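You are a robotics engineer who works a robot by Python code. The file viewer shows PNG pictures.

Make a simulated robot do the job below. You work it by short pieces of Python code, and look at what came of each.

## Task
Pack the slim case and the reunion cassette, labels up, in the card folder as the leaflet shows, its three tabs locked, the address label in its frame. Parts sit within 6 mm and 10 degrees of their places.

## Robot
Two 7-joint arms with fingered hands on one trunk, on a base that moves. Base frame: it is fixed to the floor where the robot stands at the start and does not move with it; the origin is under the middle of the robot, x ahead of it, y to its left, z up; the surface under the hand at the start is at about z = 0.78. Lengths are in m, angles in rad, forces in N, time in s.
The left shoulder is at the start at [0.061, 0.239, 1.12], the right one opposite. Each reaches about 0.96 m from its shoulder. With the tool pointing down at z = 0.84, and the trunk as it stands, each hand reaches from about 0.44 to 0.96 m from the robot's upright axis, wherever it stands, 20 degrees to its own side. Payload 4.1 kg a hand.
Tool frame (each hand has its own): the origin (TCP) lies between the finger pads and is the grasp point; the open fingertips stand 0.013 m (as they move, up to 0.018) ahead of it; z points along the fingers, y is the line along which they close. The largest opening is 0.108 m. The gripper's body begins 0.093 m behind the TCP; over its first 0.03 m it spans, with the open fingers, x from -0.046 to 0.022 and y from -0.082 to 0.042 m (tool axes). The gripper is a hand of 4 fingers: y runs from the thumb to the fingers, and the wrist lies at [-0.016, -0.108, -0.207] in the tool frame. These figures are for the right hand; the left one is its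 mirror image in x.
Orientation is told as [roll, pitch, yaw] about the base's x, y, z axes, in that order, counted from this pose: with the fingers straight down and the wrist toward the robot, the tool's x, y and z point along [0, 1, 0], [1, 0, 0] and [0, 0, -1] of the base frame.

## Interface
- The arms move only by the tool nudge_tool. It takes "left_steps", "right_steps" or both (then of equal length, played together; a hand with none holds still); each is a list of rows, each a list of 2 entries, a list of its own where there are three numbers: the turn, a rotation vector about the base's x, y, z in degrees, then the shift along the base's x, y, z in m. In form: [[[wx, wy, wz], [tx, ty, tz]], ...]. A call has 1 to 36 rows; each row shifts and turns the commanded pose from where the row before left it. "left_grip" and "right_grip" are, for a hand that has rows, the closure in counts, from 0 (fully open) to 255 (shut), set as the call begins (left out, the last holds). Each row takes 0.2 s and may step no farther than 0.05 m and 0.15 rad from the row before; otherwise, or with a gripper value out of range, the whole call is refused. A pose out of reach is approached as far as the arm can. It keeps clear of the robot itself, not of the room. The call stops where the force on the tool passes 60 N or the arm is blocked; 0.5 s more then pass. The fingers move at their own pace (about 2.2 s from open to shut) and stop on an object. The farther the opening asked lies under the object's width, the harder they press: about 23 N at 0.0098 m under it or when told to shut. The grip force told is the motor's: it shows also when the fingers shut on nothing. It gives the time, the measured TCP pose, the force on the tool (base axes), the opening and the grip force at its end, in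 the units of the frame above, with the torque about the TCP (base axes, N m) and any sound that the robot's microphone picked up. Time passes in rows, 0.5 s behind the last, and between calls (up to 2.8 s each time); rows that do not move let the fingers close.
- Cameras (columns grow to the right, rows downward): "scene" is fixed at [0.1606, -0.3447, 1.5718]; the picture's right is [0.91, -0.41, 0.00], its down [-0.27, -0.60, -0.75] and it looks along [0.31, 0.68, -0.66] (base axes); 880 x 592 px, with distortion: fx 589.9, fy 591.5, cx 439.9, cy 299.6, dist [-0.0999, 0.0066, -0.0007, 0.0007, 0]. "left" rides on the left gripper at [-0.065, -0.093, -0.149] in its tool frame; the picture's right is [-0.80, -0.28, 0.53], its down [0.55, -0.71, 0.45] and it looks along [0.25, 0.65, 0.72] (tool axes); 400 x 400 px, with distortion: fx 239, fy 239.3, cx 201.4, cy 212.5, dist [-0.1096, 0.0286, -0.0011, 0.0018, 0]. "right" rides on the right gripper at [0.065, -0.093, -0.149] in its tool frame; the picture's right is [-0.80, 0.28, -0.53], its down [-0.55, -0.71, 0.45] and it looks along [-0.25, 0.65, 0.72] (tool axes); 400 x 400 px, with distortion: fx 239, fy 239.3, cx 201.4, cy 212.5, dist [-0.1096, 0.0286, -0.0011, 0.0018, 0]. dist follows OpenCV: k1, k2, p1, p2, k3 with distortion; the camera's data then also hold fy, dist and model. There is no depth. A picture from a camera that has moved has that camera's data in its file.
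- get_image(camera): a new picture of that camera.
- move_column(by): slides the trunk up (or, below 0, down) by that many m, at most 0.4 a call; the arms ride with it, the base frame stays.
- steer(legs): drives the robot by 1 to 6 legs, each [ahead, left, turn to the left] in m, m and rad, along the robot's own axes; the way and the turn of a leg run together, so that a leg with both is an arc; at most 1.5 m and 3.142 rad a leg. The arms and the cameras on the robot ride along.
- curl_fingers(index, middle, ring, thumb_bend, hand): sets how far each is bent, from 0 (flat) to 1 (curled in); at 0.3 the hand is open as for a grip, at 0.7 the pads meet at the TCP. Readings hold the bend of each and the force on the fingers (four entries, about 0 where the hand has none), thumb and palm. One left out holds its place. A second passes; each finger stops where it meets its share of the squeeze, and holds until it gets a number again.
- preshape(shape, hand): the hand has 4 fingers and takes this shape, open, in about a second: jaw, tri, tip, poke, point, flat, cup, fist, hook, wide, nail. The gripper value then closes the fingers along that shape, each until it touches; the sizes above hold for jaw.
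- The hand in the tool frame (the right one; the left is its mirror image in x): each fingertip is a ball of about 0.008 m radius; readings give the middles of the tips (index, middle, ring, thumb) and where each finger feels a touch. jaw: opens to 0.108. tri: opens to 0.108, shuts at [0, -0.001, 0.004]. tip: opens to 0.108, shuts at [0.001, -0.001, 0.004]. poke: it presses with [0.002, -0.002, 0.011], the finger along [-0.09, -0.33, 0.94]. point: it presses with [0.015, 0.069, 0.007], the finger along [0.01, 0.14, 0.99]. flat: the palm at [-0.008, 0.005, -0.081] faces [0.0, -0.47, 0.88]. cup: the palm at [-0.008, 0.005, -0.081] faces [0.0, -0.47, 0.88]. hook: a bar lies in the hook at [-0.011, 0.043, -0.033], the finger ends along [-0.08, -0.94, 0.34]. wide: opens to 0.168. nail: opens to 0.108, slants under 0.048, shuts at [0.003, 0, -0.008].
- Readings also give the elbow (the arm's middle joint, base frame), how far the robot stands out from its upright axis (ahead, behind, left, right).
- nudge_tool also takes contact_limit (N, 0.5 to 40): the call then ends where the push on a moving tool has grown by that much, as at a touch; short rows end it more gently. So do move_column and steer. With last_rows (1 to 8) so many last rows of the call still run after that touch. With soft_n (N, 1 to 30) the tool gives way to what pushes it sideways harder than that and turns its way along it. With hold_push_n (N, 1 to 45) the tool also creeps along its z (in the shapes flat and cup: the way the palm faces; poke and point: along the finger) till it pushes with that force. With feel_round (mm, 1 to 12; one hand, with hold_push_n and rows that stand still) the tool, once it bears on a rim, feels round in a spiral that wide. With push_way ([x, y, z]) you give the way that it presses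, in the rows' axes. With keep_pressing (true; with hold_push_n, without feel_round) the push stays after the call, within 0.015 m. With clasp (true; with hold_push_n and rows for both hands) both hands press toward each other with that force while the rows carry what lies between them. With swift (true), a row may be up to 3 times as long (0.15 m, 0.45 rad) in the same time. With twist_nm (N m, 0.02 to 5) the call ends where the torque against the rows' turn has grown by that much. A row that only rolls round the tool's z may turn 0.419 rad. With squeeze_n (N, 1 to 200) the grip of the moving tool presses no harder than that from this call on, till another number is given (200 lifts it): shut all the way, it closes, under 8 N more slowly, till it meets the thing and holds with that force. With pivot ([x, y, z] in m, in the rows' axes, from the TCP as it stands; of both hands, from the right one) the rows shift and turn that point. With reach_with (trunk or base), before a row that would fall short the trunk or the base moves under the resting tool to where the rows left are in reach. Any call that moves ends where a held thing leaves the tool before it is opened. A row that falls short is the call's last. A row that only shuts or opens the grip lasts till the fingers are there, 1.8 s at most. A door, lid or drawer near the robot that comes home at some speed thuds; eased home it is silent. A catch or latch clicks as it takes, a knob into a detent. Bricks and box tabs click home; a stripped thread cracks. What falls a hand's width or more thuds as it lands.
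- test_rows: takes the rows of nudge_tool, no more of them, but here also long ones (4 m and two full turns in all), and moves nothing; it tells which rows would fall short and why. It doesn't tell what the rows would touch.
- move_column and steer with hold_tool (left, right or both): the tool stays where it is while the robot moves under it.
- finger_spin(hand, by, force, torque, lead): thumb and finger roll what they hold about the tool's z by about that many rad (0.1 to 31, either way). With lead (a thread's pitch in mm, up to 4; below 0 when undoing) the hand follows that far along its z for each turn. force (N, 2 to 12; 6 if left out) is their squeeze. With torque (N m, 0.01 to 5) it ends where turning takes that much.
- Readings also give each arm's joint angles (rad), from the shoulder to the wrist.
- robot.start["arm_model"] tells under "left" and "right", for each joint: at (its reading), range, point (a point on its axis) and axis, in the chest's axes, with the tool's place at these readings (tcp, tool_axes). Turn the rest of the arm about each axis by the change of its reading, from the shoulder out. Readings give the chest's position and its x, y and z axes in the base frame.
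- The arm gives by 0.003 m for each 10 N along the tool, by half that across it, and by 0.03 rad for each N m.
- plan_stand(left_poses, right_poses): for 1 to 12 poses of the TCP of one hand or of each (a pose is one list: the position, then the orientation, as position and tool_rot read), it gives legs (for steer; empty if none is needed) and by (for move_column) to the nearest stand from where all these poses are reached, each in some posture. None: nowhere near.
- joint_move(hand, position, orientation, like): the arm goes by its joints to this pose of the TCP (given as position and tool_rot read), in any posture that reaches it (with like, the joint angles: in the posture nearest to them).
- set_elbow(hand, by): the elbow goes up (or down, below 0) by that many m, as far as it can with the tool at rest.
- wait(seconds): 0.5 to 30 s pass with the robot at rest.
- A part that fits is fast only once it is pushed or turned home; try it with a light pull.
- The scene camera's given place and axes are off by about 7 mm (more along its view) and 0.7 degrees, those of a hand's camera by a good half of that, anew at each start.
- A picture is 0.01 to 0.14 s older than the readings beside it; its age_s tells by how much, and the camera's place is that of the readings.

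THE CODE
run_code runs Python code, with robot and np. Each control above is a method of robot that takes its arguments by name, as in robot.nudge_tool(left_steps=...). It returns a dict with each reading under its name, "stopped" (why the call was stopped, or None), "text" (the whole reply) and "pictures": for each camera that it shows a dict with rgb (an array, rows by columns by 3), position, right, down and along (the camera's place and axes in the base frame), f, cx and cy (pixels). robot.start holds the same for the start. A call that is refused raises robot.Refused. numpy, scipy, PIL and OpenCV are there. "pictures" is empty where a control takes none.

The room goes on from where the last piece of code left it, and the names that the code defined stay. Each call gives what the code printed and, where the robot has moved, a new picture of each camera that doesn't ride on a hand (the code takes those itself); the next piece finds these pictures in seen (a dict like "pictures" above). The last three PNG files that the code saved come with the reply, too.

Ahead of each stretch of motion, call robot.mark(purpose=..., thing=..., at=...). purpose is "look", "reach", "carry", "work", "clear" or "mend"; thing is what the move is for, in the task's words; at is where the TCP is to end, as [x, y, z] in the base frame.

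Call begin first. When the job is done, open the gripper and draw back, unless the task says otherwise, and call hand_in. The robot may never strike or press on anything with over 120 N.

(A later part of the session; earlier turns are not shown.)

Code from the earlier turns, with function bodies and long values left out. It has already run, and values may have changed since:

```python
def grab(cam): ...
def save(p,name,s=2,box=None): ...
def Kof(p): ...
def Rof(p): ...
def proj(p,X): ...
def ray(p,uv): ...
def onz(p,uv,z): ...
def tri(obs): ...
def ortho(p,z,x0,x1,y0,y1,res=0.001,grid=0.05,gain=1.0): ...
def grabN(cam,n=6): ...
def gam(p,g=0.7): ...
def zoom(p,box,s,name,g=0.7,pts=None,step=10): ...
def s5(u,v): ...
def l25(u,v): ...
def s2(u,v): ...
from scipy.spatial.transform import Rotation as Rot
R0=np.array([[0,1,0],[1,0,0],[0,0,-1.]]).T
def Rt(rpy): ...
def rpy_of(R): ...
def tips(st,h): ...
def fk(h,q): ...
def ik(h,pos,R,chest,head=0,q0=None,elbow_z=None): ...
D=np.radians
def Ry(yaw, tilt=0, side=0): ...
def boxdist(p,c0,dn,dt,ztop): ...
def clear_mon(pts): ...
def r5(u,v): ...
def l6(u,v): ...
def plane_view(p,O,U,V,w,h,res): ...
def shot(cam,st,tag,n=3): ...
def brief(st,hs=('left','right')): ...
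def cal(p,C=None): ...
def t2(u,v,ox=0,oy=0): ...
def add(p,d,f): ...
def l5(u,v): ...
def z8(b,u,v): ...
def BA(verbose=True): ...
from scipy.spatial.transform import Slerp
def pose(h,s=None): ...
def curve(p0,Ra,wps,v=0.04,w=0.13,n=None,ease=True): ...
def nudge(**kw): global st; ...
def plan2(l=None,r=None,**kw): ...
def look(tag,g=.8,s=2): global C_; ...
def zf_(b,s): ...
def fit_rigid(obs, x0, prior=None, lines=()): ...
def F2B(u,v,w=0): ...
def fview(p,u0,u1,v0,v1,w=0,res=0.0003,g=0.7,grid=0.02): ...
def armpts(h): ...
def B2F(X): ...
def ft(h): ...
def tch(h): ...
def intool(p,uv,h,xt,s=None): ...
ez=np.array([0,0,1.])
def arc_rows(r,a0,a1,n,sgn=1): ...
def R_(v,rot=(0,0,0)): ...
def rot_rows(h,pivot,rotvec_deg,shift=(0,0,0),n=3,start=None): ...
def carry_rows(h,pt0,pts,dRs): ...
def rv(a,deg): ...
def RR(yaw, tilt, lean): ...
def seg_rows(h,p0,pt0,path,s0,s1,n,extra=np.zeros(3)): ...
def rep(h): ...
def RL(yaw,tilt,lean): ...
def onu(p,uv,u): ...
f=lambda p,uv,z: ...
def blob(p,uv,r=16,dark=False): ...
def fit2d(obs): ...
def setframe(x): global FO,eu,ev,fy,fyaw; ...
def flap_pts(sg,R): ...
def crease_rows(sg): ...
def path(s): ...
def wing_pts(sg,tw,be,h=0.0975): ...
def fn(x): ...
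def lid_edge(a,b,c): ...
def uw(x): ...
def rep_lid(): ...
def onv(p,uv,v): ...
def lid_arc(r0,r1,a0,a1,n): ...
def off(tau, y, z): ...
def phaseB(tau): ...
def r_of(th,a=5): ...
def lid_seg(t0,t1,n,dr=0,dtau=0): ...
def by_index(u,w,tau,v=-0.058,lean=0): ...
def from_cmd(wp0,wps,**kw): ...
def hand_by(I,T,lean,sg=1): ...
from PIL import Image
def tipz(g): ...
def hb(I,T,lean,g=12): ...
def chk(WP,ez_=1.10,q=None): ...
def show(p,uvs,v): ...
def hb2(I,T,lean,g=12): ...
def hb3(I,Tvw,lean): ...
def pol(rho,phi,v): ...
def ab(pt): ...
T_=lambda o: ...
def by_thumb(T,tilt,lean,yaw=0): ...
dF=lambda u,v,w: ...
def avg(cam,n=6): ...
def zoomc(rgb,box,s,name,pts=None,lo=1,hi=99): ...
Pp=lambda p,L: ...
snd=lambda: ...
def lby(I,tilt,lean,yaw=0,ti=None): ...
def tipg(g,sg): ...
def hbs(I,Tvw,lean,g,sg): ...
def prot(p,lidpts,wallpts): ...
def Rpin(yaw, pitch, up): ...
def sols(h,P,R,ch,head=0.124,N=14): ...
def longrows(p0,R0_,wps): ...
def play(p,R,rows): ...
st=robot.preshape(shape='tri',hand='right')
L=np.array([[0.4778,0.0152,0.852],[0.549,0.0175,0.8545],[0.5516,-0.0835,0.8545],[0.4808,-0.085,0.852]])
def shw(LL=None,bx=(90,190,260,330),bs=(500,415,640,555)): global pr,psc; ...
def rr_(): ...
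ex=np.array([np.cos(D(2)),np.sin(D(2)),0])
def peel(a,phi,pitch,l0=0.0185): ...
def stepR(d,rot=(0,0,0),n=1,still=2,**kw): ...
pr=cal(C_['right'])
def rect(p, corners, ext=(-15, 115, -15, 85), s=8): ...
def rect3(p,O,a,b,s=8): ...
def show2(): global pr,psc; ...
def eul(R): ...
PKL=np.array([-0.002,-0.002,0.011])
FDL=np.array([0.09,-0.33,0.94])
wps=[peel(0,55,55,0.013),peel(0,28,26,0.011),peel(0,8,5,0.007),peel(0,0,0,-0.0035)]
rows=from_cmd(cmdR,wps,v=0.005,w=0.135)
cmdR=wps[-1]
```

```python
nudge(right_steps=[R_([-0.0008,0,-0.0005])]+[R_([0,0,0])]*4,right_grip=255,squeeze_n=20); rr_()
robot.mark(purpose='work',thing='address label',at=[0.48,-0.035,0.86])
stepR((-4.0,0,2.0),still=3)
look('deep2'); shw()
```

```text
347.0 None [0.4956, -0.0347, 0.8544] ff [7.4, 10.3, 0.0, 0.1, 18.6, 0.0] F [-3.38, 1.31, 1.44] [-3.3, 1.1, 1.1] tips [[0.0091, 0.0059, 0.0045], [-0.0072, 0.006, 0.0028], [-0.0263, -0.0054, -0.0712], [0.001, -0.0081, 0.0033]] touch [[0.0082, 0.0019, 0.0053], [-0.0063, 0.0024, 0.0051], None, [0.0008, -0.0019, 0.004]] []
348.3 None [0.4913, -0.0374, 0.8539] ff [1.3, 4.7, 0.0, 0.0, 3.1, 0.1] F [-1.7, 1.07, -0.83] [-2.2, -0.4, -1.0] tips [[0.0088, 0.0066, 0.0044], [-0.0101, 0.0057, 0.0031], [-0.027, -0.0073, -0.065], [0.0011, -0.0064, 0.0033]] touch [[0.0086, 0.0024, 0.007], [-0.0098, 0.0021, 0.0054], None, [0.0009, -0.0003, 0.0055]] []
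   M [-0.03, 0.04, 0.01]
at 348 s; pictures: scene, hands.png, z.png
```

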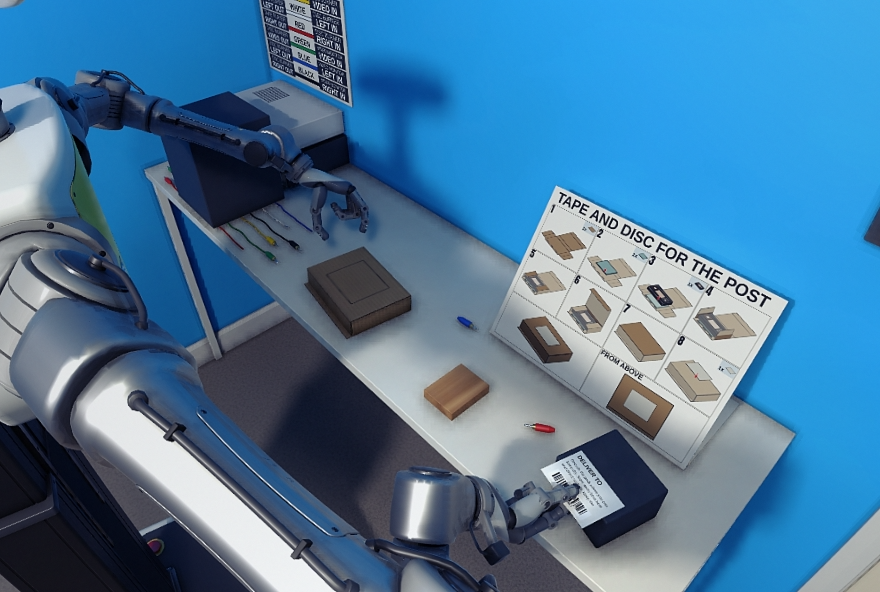

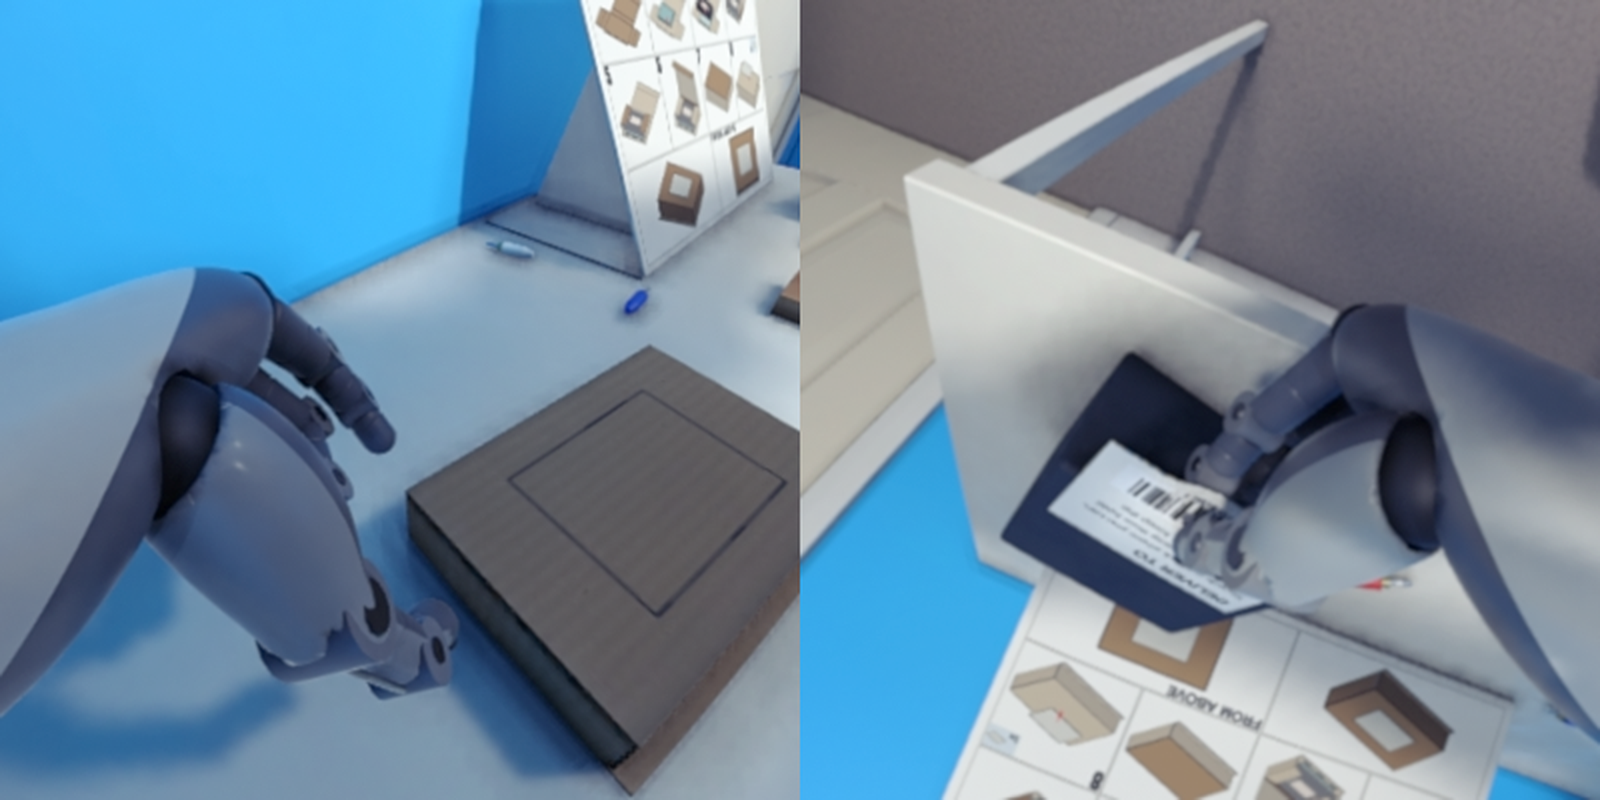

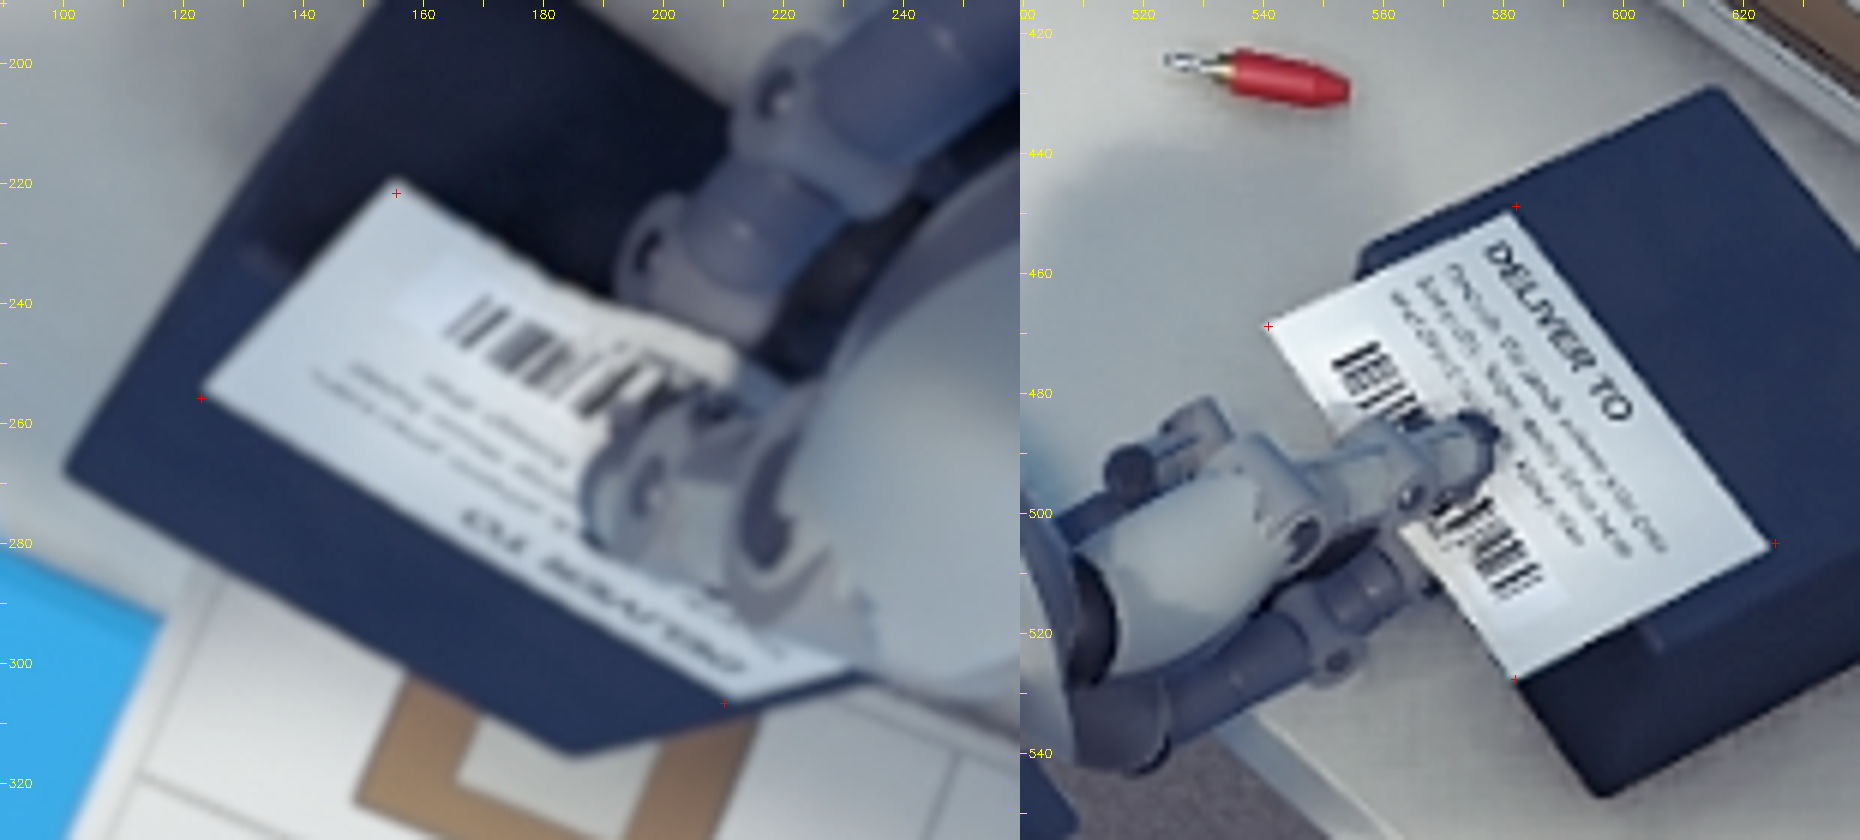

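```python
cmdR=(cmdR[0]+np.array([-0.0048,0,0.0015]),cmdR[1])
ql=np.array(st['left_joint angles']); qr=np.array(st['right_joint angles'])
def stand(ah,le,tu):
    x,y,h=st['robot x, y, heading']; hm=h+tu/2
    return np.array([x+ah*np.cos(hm)-le*np.sin(hm),y+ah*np.sin(hm)+le*np.cos(hm),1.2485]),h+tu
for leg in [(0.0,-0.16,0),(0.03,-0.2,-0.1),(0.0,-0.1,-0.25),(0,0,-0.45)]:
    ch,hd=stand(*leg); print('leg',leg,ch.round(3),round(hd,2))
    for yaw,tilt in [(-60,-35),(-75,-35),(-60,-45)]:
        Rl=Ry(yaw,tilt); Pl=np.array([0.572,-0.02,0.853])-Rl@PKL
        q,e,er,pts=ik('left',Pl,Rl,ch,hd,ql)
        print('   L',yaw,tilt,q.round(2),round(e,4),round(er,3),'elbow',pts[3].round(2),'wrist',pts[5].round(2),'cam',(Pl+Rl@[-0.065,-0.093,-0.149]).round(3))
    for a in (0,45,80):
        q,e,er,pts=ik('right',*peel(0,a,a,0.012),ch,hd,qr); print('   R',a,q.round(2),round(e,4),'elbow',pts[3].round(2),'wrist',pts[5].round(2))
```

```text
leg (0.0, -0.16, 0) [-0.083  0.145  1.248] 0.12
   L -60 -35 [ 0.86  0.2  -1.22  1.34  0.54 -0.21  0.35] 0.0 0.0 elbow [0.26 0.43 1.01] wrist [0.48 0.17 0.97] cam [0.434 0.093 0.932]
   L -75 -35 [ 1.14  0.23 -1.64  1.07  0.35  0.32  0.87] 0.0 0.0 elbow [0.32 0.42 1.09] wrist [0.53 0.19 0.97] cam [0.468 0.124 0.932]
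   L -60 -45 [ 1.1   0.29 -1.47  1.39  2.08  0.24 -0.88] 0.0 0.0 elbow [0.31 0.45 1.09] wrist [0.47 0.19 0.93] cam [0.429 0.102 0.902]
   R 0 [ 0.35  0.91 -1.27  2.12 -0.37 -1.3  -1.48] 0.0 elbow [ 0.18 -0.34  1.01] wrist [ 0.27 -0.03  0.96]
   R 45 [ 1.    1.09 -1.45  2.24  0.98 -1.28 -1.6 ] 0.0 elbow [ 0.31 -0.33  1.18] wrist [ 0.42 -0.02  1.09]
   R 80 [ 1.03  0.9  -1.16  1.75  1.73 -1.68 -2.03] 0.0 elbow [ 0.35 -0.28  1.16] wrist [ 0.56 -0.02  1.09]
leg (0.03, -0.2, -0.1) [-0.058  0.107  1.248] 0.02
   L -60 -35 [ 0.72  0.41 -1.16  1.57  0.33 -0.25  0.52] 0.0 0.0 elbow [0.28 0.45 0.99] wrist [0.48 0.17 0.97] cam [0.434 0.093 0.932]
   L -75 -35 [ 0.78  0.4  -0.98  1.53  1.49 -0.45 -0.65] 0.0 0.0 elbow [0.3  0.44 1.01] wrist [0.53 0.19 0.97] cam [0.468 0.124 0.932]
   L -60 -45 [ 0.61  0.36 -1.08  1.5   0.25 -0.04  0.46] 0.0 0.0 elbow [0.25 0.44 0.96] wrist [0.47 0.19 0.93] cam [0.429 0.102 0.902]
   R 0 [ 0.43  0.73 -1.36  2.09 -0.38 -1.39 -1.55] 0.0 elbow [ 0.19 -0.35  0.98] wrist [ 0.27 -0.03  0.96]
   R 45 [ 1.15  0.9  -1.59  2.21  0.99 -1.29 -1.49] 0.0 elbow [ 0.35 -0.34  1.19] wrist [ 0.42 -0.02  1.09]
   R 80 [ 1.12  0.73 -1.23  1.72  1.73 -1.66 -1.96] 0.0 elbow [ 0.37 -0.29  1.16] wrist [ 0.56 -0.02  1.09]
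leg (0.0, -0.1, -0.25) [-0.102  0.204  1.248] -0.13
   L -60 -35 [ 0.73  0.3  -1.04  1.38  0.32 -0.28  0.49] 0.0 0.0 elbow [0.28 0.45 0.99] wrist [0.48 0.17 0.97] cam [0.434 0.093 0.932]
   L -75 -35 [ 0.84  0.33 -0.94  1.34  1.43 -0.39 -0.6 ] 0.0 0.0 elbow [0.31 0.45 1.02] wrist [0.53 0.19 0.97] cam [0.468 0.124 0.932]
   L -60 -45 [ 0.62  0.24 -0.93  1.33  0.28 -0.08  0.37] 0.0 0.0 elbow [0.25 0.44 0.95] wrist [0.47 0.19 0.93] cam [0.429 0.102 0.902]
   R 0 [ 0.61  0.84 -1.41  1.97 -0.25 -1.09 -1.52] 0.0 elbow [ 0.11 -0.31  1.03] wrist [ 0.27 -0.03  0.96]
   R 45 [ 1.13  0.88 -1.48  2.    1.09 -1.25 -1.87] 0.0 elbow [ 0.23 -0.3   1.18] wrist [ 0.42 -0.02  1.09]
   R 80 [ 1.15  0.59 -1.18  1.4   1.64 -1.8  -2.28] 0.0 elbow [ 0.28 -0.21  1.15] wrist [ 0.56 -0.02  1.09]
leg (0, 0, -0.45) [-0.102  0.304  1.248] -0.33
   L -60 -35 [ 0.67  0.25 -0.88  1.31  0.12 -0.35  0.59] 0.0 0.0 elbow [0.3  0.46 0.97] wrist [0.48 0.17 0.97] cam [0.434 0.093 0.932]
   L -75 -35 [ 0.91  0.43 -1.22  1.27  0.71 -0.07  0.33] 0.0 0.0 elbow [0.37 0.48 1.05] wrist [0.53 0.19 0.97] cam [0.468 0.124 0.932]
   L -60 -45 [ 0.55  0.15 -0.73  1.27  0.09 -0.15  0.4 ] 0.0 0.0 elbow [0.26 0.45 0.94] wrist [0.47 0.19 0.93] cam [0.429 0.102 0.902]
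   R 0 [ 0.78  0.85 -1.52  1.82 -0.19 -0.8  -1.52] 0.0 elbow [ 0.05 -0.25  1.08] wrist [ 0.27 -0.03  0.96]
   R 45 [ 1.15  0.78 -1.43  1.8   1.17 -1.23 -2.19] 0.0 elbow [ 0.15 -0.23  1.17] wrist [ 0.42 -0.02  1.09]
   R 80 [ 1.21  0.39 -1.15  1.06  1.49 -1.9  -2.61] 0.0 elbow [ 0.24 -0.1   1.15] wrist [ 0.56 -0.02  1.09]
at 348 s; pictures: none, as the robot has not moved
```

```python
robot.mark(purpose='mend',thing='address label',at=[0.485,-0.035,0.854])
nudge(right_steps=[R_([0,0,0]),R_([-0.004,0.0005,-0.0005]),R_([-0.003,0.0005,-0.0005])],right_grip=228); rr_()
cmdR=(cmdR[0]+np.array([-0.007,0.001,-0.001]),cmdR[1])
st=robot.steer(legs=[[0.0,-0.16,0.0]],hold_tool='right'); rr_(); print(st['robot x, y, heading'],st['chest position'],st['left_position'],st['left_tool_rot'],st['right_joint angles'],st['left_joint angles'])
look('stepped'); shw()
```

```text
350.2 None [0.4857, -0.0362, 0.8534] ff [0.0, 0.0, 0.0, 0.0, 0.1, 0.0] F None [-0.4, -0.3, -0.6] tips [[0.0102, 0.0132, 0.0036], [-0.0091, 0.0135, 0.0042], [-0.0276, -0.0075, -0.0605], [-0.0005, -0.0142, 0.0034]] touch None []
353.9 None [0.4863, -0.0346, 0.8538] ff [0.0, 0.0, 0.0, 0.0, 0.1, 0.0] F None [-0.3, -0.5, -0.4] tips [[0.0102, 0.0132, 0.0036], [-0.0091, 0.0135, 0.0042], [-0.0276, -0.0075, -0.0605], [-0.0005, -0.0142, 0.0034]] touch None []
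[-0.0819, 0.1437, 0.126] [-0.0798, 0.1457, 1.2496] [0.4151, 0.5214, 0.8563] [-0.572, -0.045, -0.151] [0.799, 0.997, -1.829, 2.145, -0.312, -1.391, -1.047] [0.316, 1.29, -0.757, 1.981, 1.452, -0.436, 0.393]
at 354 s; pictures: scene, hands.png, z.png
```

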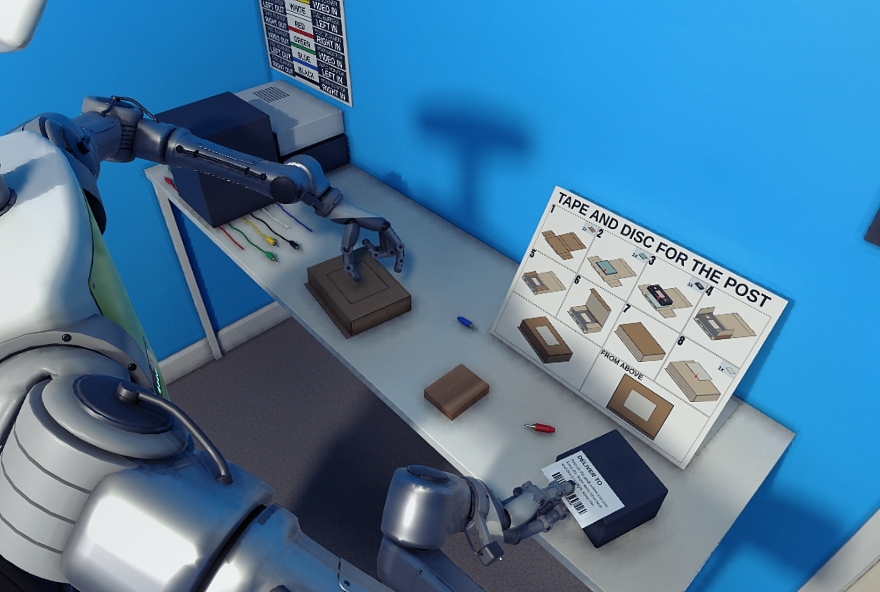

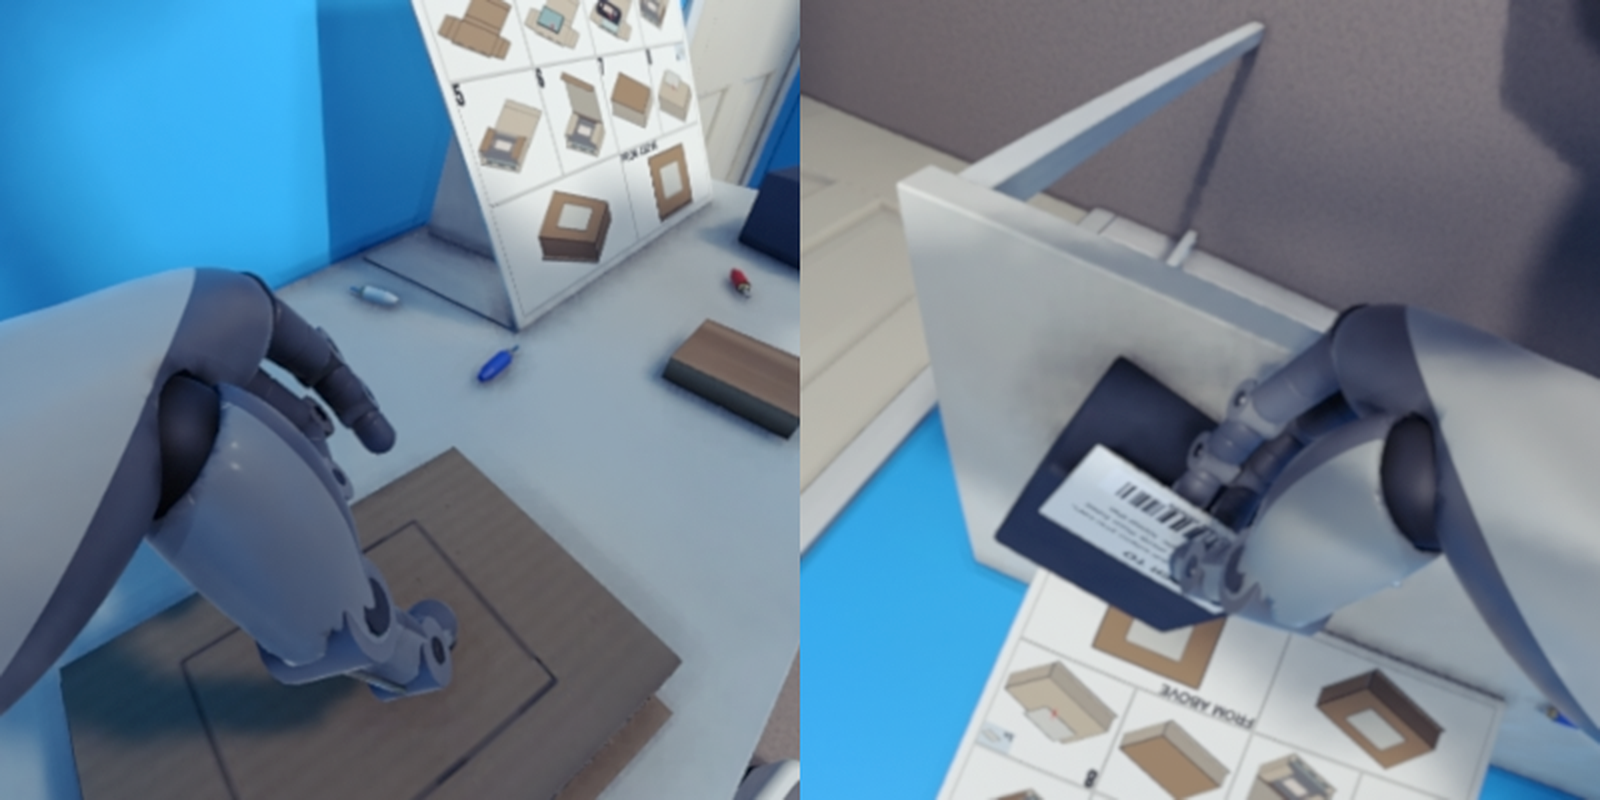

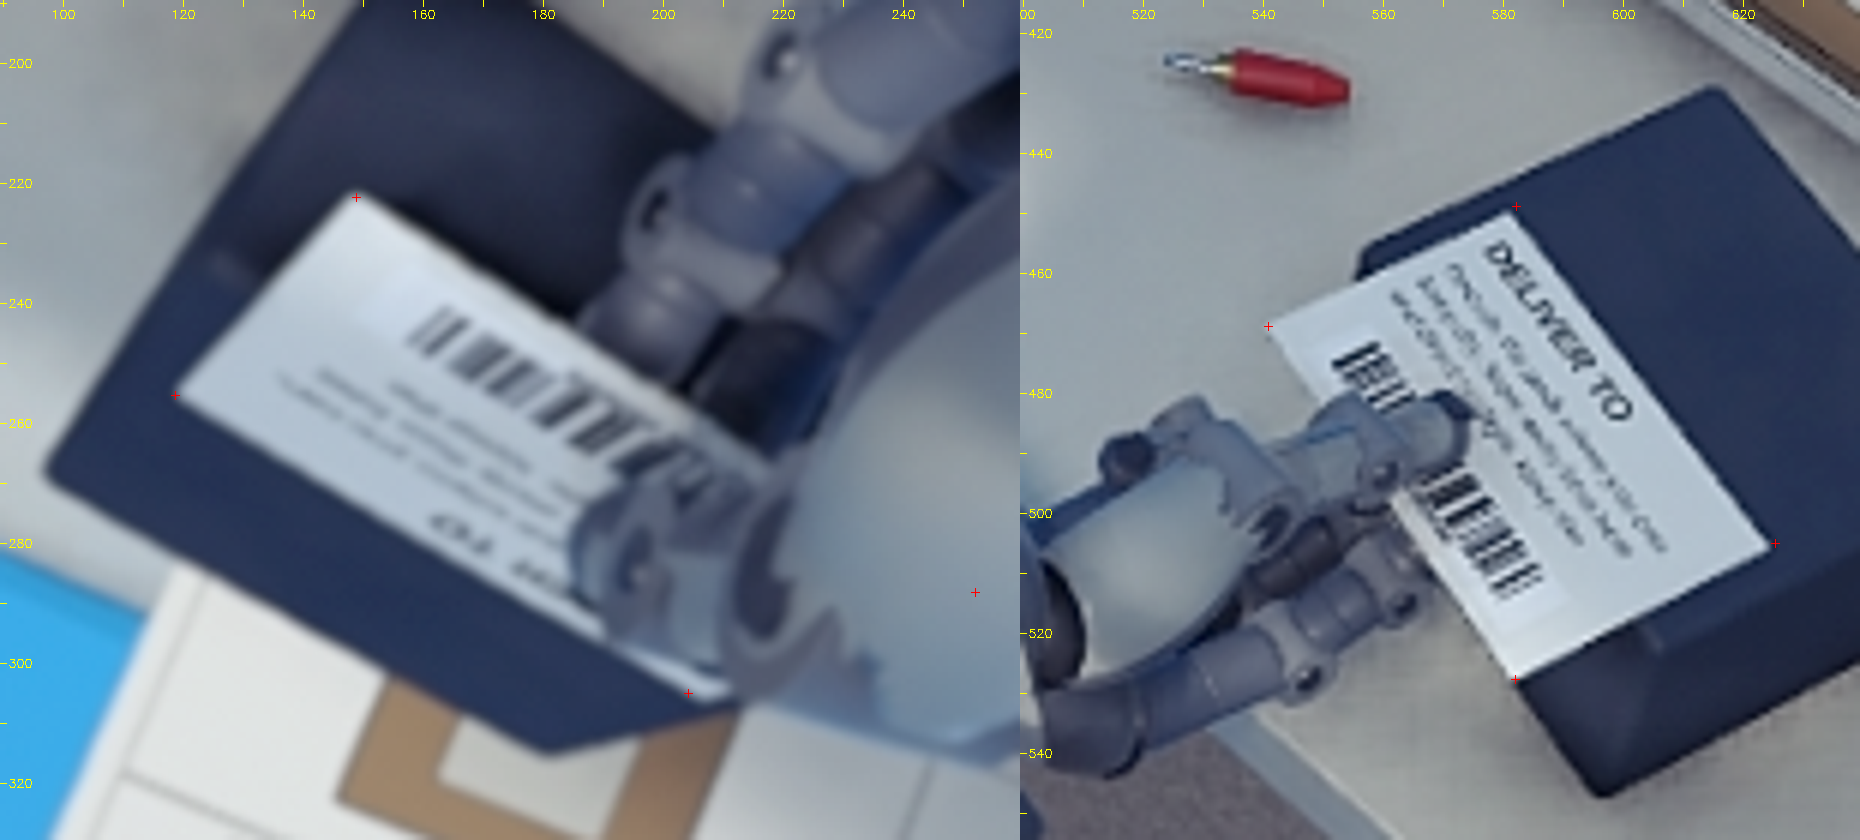

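```python
robot.mark(purpose='reach',thing='label dispenser',at=[0.572,-0.03,0.865])
st=robot.preshape(shape='poke',hand='left'); print(st['left_fingertips'],st['left_bend'])
RLb=Ry(-62,-22); PLb=np.array([0.572,-0.03,0.868])-RLb@PKL
pl0,Rl0=pose('left')
Rmid=Slerp([0,1],Rot.from_matrix([Rl0,RLb]))(0.55).as_matrix()
lrows=curve(pl0,Rl0,[([0.49,0.27,0.905],Rmid),(PLb+[-0.012,0.045,0.025],RLb),(PLb,None)],v=0.042,w=0.12)
n=len(lrows)
pr0,_=pose('right'); cmdR=(pr0,cmdR[1])
wps=[peel(0,15,12,0.0095),peel(0,42,35,0.0105)]
rrows=from_cmd(cmdR,wps,n=n-4,ease=True)+[R_([0,0,0])]*4
r=robot.test_rows(left_steps=lrows,right_steps=rrows); print(n,r['text'])
q=np.array(st['left_joint angles']); ch=np.array(st['chest position'])
for p,R in play(pl0,Rl0,lrows)[::3]:
    q,e,er,pts=ik('left',p,R,ch,0.126,q); print(p.round(3),q.round(2),pts[3].round(2),pts[5].round(2),(p+R@[-0.065,-0.093,-0.149]).round(3))
```

```text
[[-0.0015, 0.0053, 0.0046], [0.0101, -0.0041, -0.0491], [0.0269, -0.0074, -0.0547], [-0.007, -0.0009, -0.0421]] [0.67, 0.92, 0.92, 1.0]
16 every row is in reach
left fingertips at the last pose, as now bent (base frame): [[0.575, -0.035, 0.877], [0.571, -0.003, 0.924], [0.584, 0.01, 0.928], [0.559, -0.016, 0.918]]
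right fingertips at the last pose, as now bent (base frame): [[0.482, -0.046, 0.85], [0.481, -0.026, 0.85], [0.44, -0.01, 0.904], [0.496, -0.035, 0.873]]
[0.421 0.503 0.861] [ 0.28  1.21 -0.68  1.99  1.38 -0.51  0.39] [0.01 0.75 1.12] [0.33 0.65 1.02] [0.323 0.546 1.015]
[0.454 0.392 0.891] [ 0.52  1.12 -0.93  2.07  1.02 -0.48  0.61] [0.08 0.73 1.11] [0.36 0.54 1.05] [0.343 0.444 1.032]
[0.487 0.28  0.905] [ 0.7   0.91 -1.08  2.02  0.8  -0.53  0.64] [0.16 0.68 1.08] [0.4  0.44 1.06] [0.367 0.345 1.033]
[0.52  0.164 0.905] [ 0.85  0.65 -1.18  1.87  0.71 -0.55  0.58] [0.23 0.6  1.07] [0.44 0.32 1.06] [0.396 0.241 1.022]
[0.552 0.049 0.904] [ 0.98  0.39 -1.24  1.62  0.74 -0.53  0.4 ] [0.29 0.5  1.07] [0.48 0.21 1.06] [0.428 0.14  1.011]
[ 0.573 -0.027  0.879] [ 1.01  0.17 -1.24  1.36  0.79 -0.48  0.25] [0.3  0.41 1.06] [0.5  0.14 1.03] [0.449 0.068 0.982]
at 355 s; pictures: scene
```

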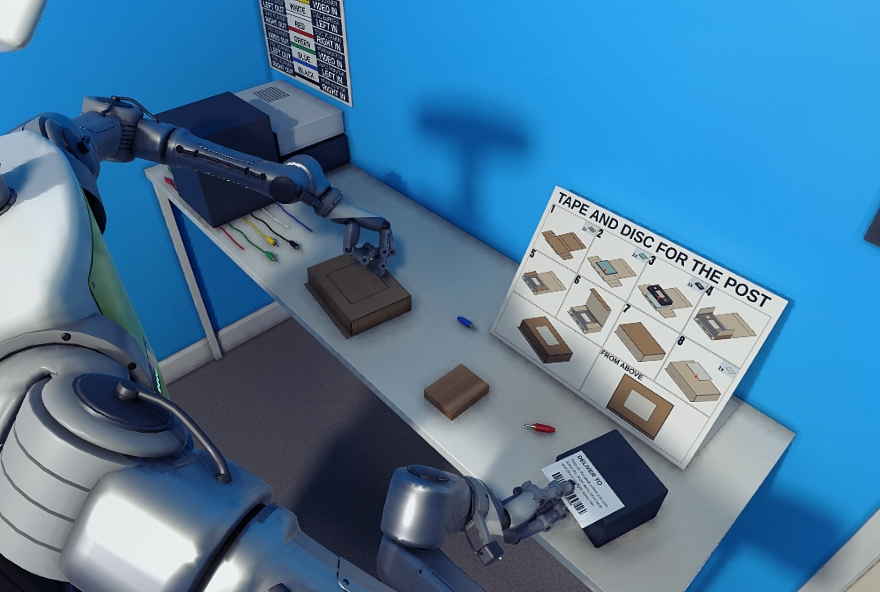

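```python
nudge(left_steps=lrows,right_steps=rrows); rr_(); cmdR=wps[-1]; print(st['left_position'],tips(st,'left').round(4)[0],st['left_contact_force'],st['left_joint angles'])
look('holdhover')
pl=cal(C_['left']); zoom(C_['left']['rgb'],(150,180,400,400),4,'z.png',g=0.8,pts=proj(pl,L))
```

```text
359.9 None [0.4841, -0.0364, 0.8638] ff [0.0, 0.1, 0.0, 0.0, 0.0, 0.0] F None [-0.2, -0.1, 0.0] tips [[0.0102, 0.0132, 0.0036], [-0.0091, 0.0135, 0.0042], [-0.0276, -0.0075, -0.0605], [-0.0005, -0.0142, 0.0034]] touch None []
[0.5733, -0.027, 0.8796] [ 0.5719 -0.0296  0.877 ] [-0.3, 0.5, 0.1] [0.963, 0.152, -1.159, 1.379, 0.775, -0.552, 0.176]
at 360 s; pictures: scene, hands.png, z.png
```

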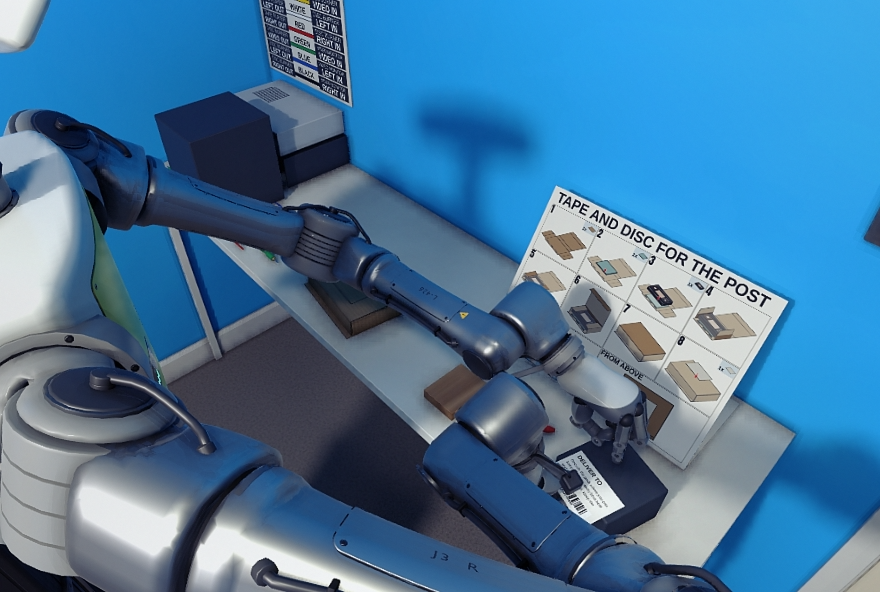

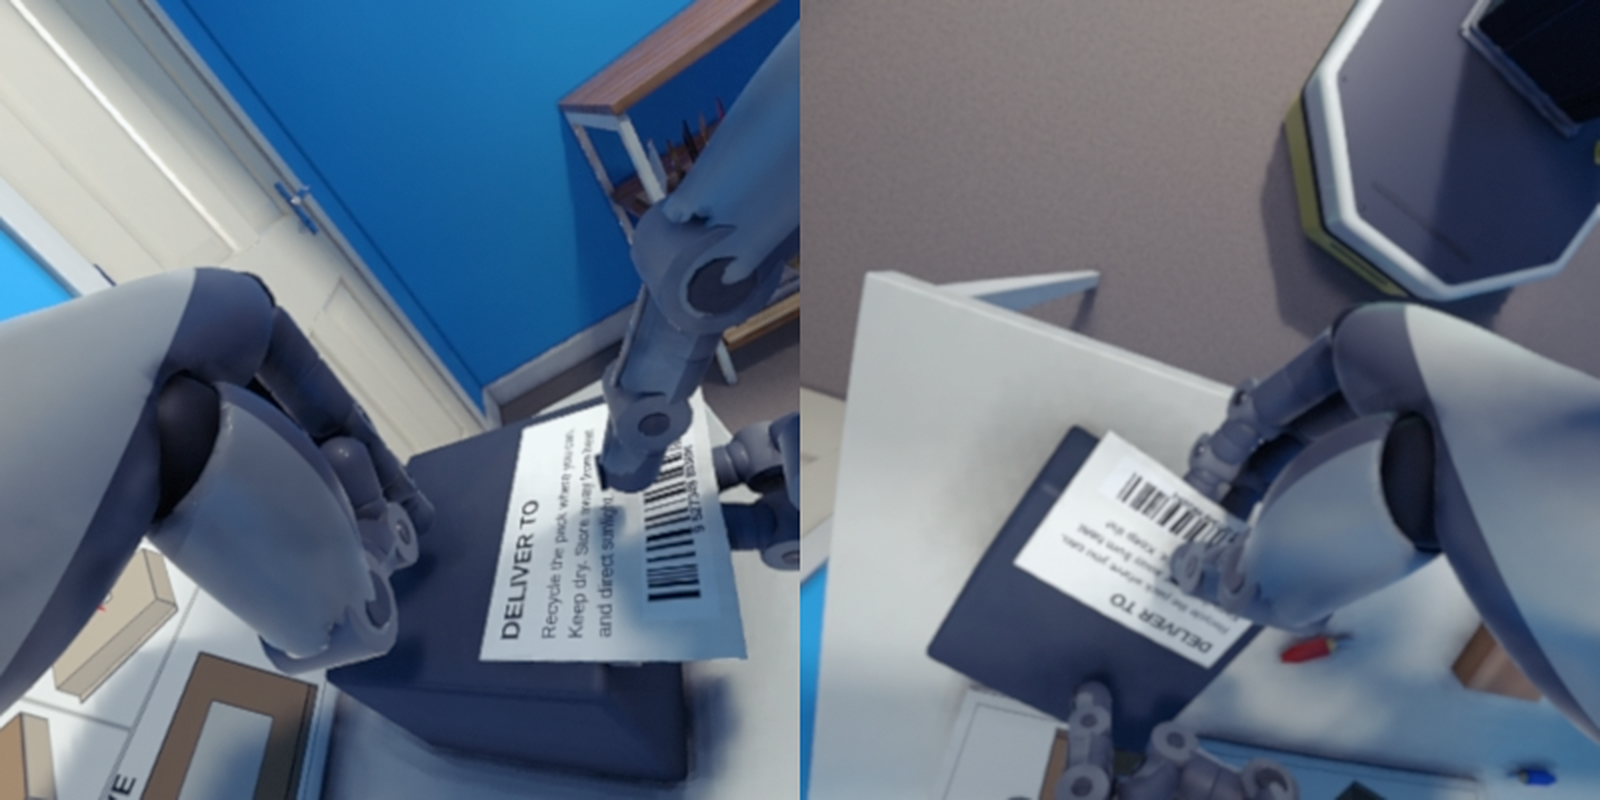

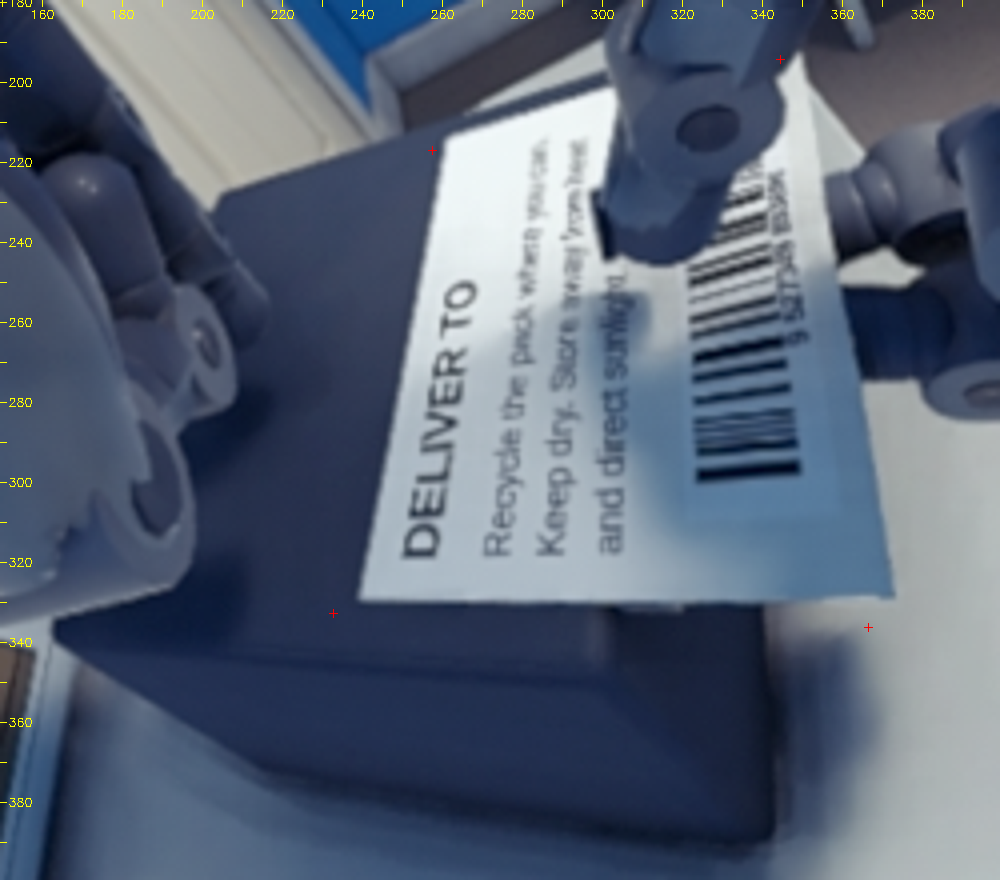

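```python
il=avg('left',10).astype(np.uint8)
zoom(il,(280,300,385,365),14,'z.png',g=0.6)
print(onz(pl,[(239,329.5),(373,329),(304,332),(320,332),(302,351),(163,337)],0.8545).round(4))
print(onz(pl,[(304,332),(320,332),(302,351),(163,337)],0.853).round(4))
```

```text
[[0.5452 0.0152 0.8545]
 [0.4745 0.0129 0.8545]
 [0.5055 0.015  0.8545]
 [0.4976 0.0147 0.8545]
 [0.5059 0.0244 0.8545]
 [0.6114 0.0254 0.8545]]
[[0.5062 0.0144 0.853 ]
 [0.4981 0.0141 0.853 ]
 [0.5065 0.0239 0.853 ]
 [0.6134 0.025  0.853 ]]
at 360 s; pictures: z.png
```

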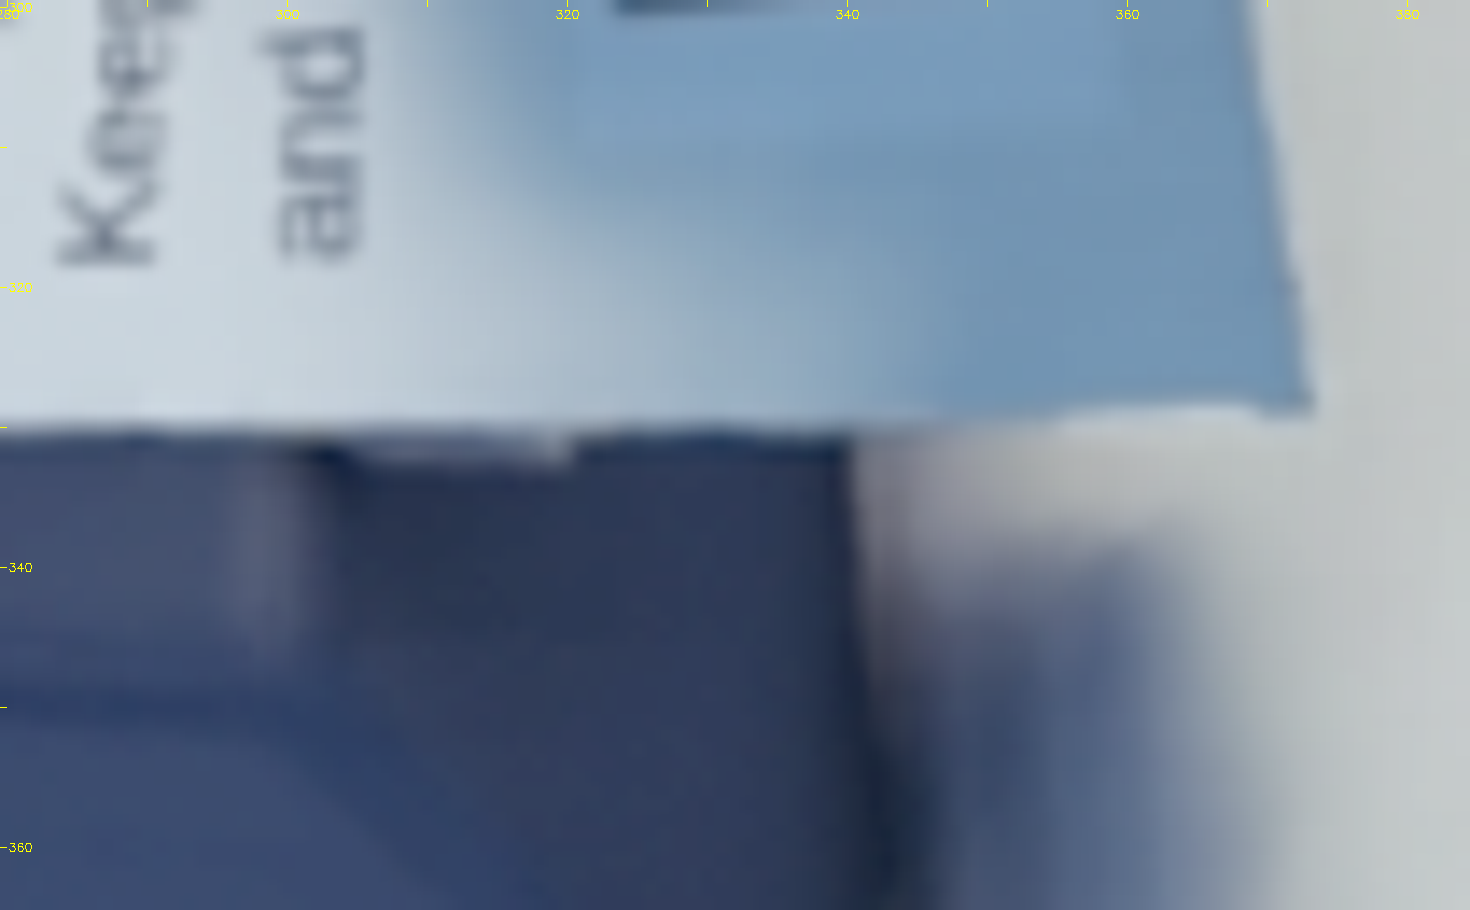

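```python
robot.mark(purpose='work',thing='address label',at=[0.45,-0.036,0.90])
zt=cmdR[1][:,2]; d=zt*0.002+np.array([0,0.0008,0])
nudge(left_steps=[R_([-0.001,0,-0.005])]*3+[R_([0,0,-0.004])]*2,right_steps=[R_(d/2)]*2+[R_([0,0,0])]*3,right_grip=255,squeeze_n=23)
cmdR=(cmdR[0]+d,cmdR[1])
def ll_(): print('L',st['left_position'],'tip',tips(st,'left').round(4)[0],'F',st.get('left_mean force'),st['left_contact_force'],st['left_finger forces'],st.get('left_touch'))
rr_(); ll_()
```

```text
361.4 None [0.4876, -0.0363, 0.8627] ff [9.2, 10.7, 0.0, 0.0, 19.6, 0.1] F None [1.8, -3.0, 0.3] tips [[0.0077, 0.0039, 0.0045], [-0.0158, 0.0035, 0.0023], [-0.0272, -0.008, -0.0648], [0.0005, -0.0064, 0.0015]] touch [[0.008, -0.001, 0.0036], [-0.015, 0.0, 0.003], None, [0.002, -0.001, 0.0028]] []
L [0.5708, -0.0269, 0.8634] tip [ 0.5703 -0.0288  0.8602] F None [-0.7, 2.1, 14.5] [14.4, 0.1, 0.1, 0.1, 0.0, 0.1] [[-0.0056, 0.0034, 0.0117], None, None, None]
at 361 s; pictures: scene
```

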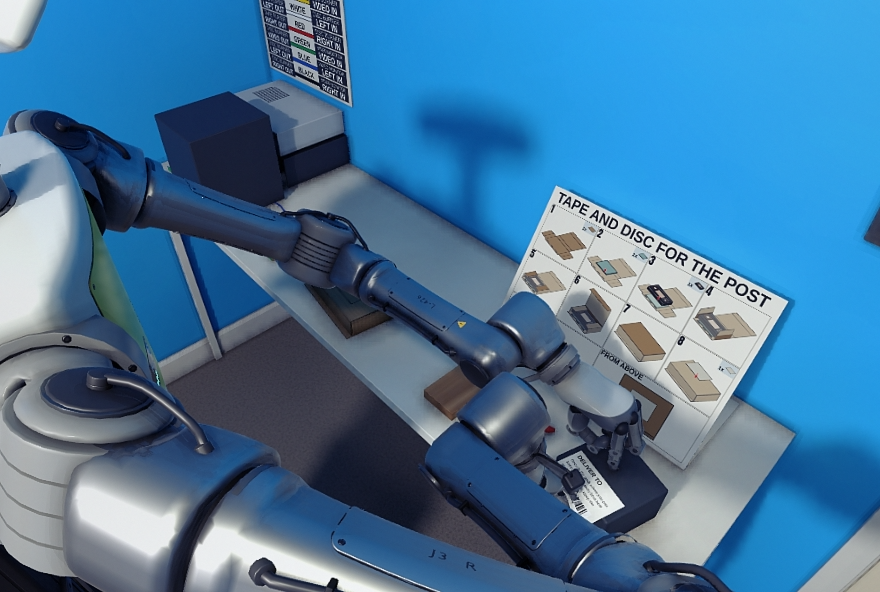

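```python
pd=-ex*np.cos(D(42))+ez*np.sin(D(42))
nudge(left_steps=[R_([0,0,-0.003])]*2+[R_([0,0,0])]*4,right_steps=[R_([0,-0.001,0]),R_(pd*0.002),R_(pd*0.003),R_(pd*0.002),R_([0,0,0]),R_([0,0,0])])
rr_(); ll_()
look('pullh1')
def show3():
    global pl,pr
    pl=cal(C_['left']); pr=cal(C_['right'])
    a=zoom(C_['left']['rgb'],(200,180,400,380),4.5,None,g=0.8); b=zoom(C_['right']['rgb'],(80,180,280,380),4.5,None,g=0.9)
    Image.fromarray(np.hstack([a,b])).save('z.png')
show3()
```

```text
363.1 None [0.4868, -0.0355, 0.864] ff [10.2, 10.1, 0.1, 0.1, 17.1, 0.1] F [11.74, 2.9, -10.58] [11.4, 2.0, -12.0] tips [[0.0115, 0.0032, 0.0051], [-0.0147, 0.0038, 0.0037], [-0.0274, -0.0045, -0.0712], [0.0008, -0.0071, 0.0023]] touch [[0.0108, 0.0003, 0.0042], [-0.0147, -0.0014, 0.0043], None, [0.0011, -0.0013, 0.0021]] []
L [0.5707, -0.0269, 0.8635] tip [ 0.5702 -0.0288  0.8603] F [-3.41, 4.27, 26.36] [-2.9, 4.6, 26.4] [26.5, 0.0, 0.0, 0.0, 0.0, 0.0] [[-0.0049, 0.0035, 0.0102], None, None, None]
at 363 s; pictures: scene, hands.png, z.png
```

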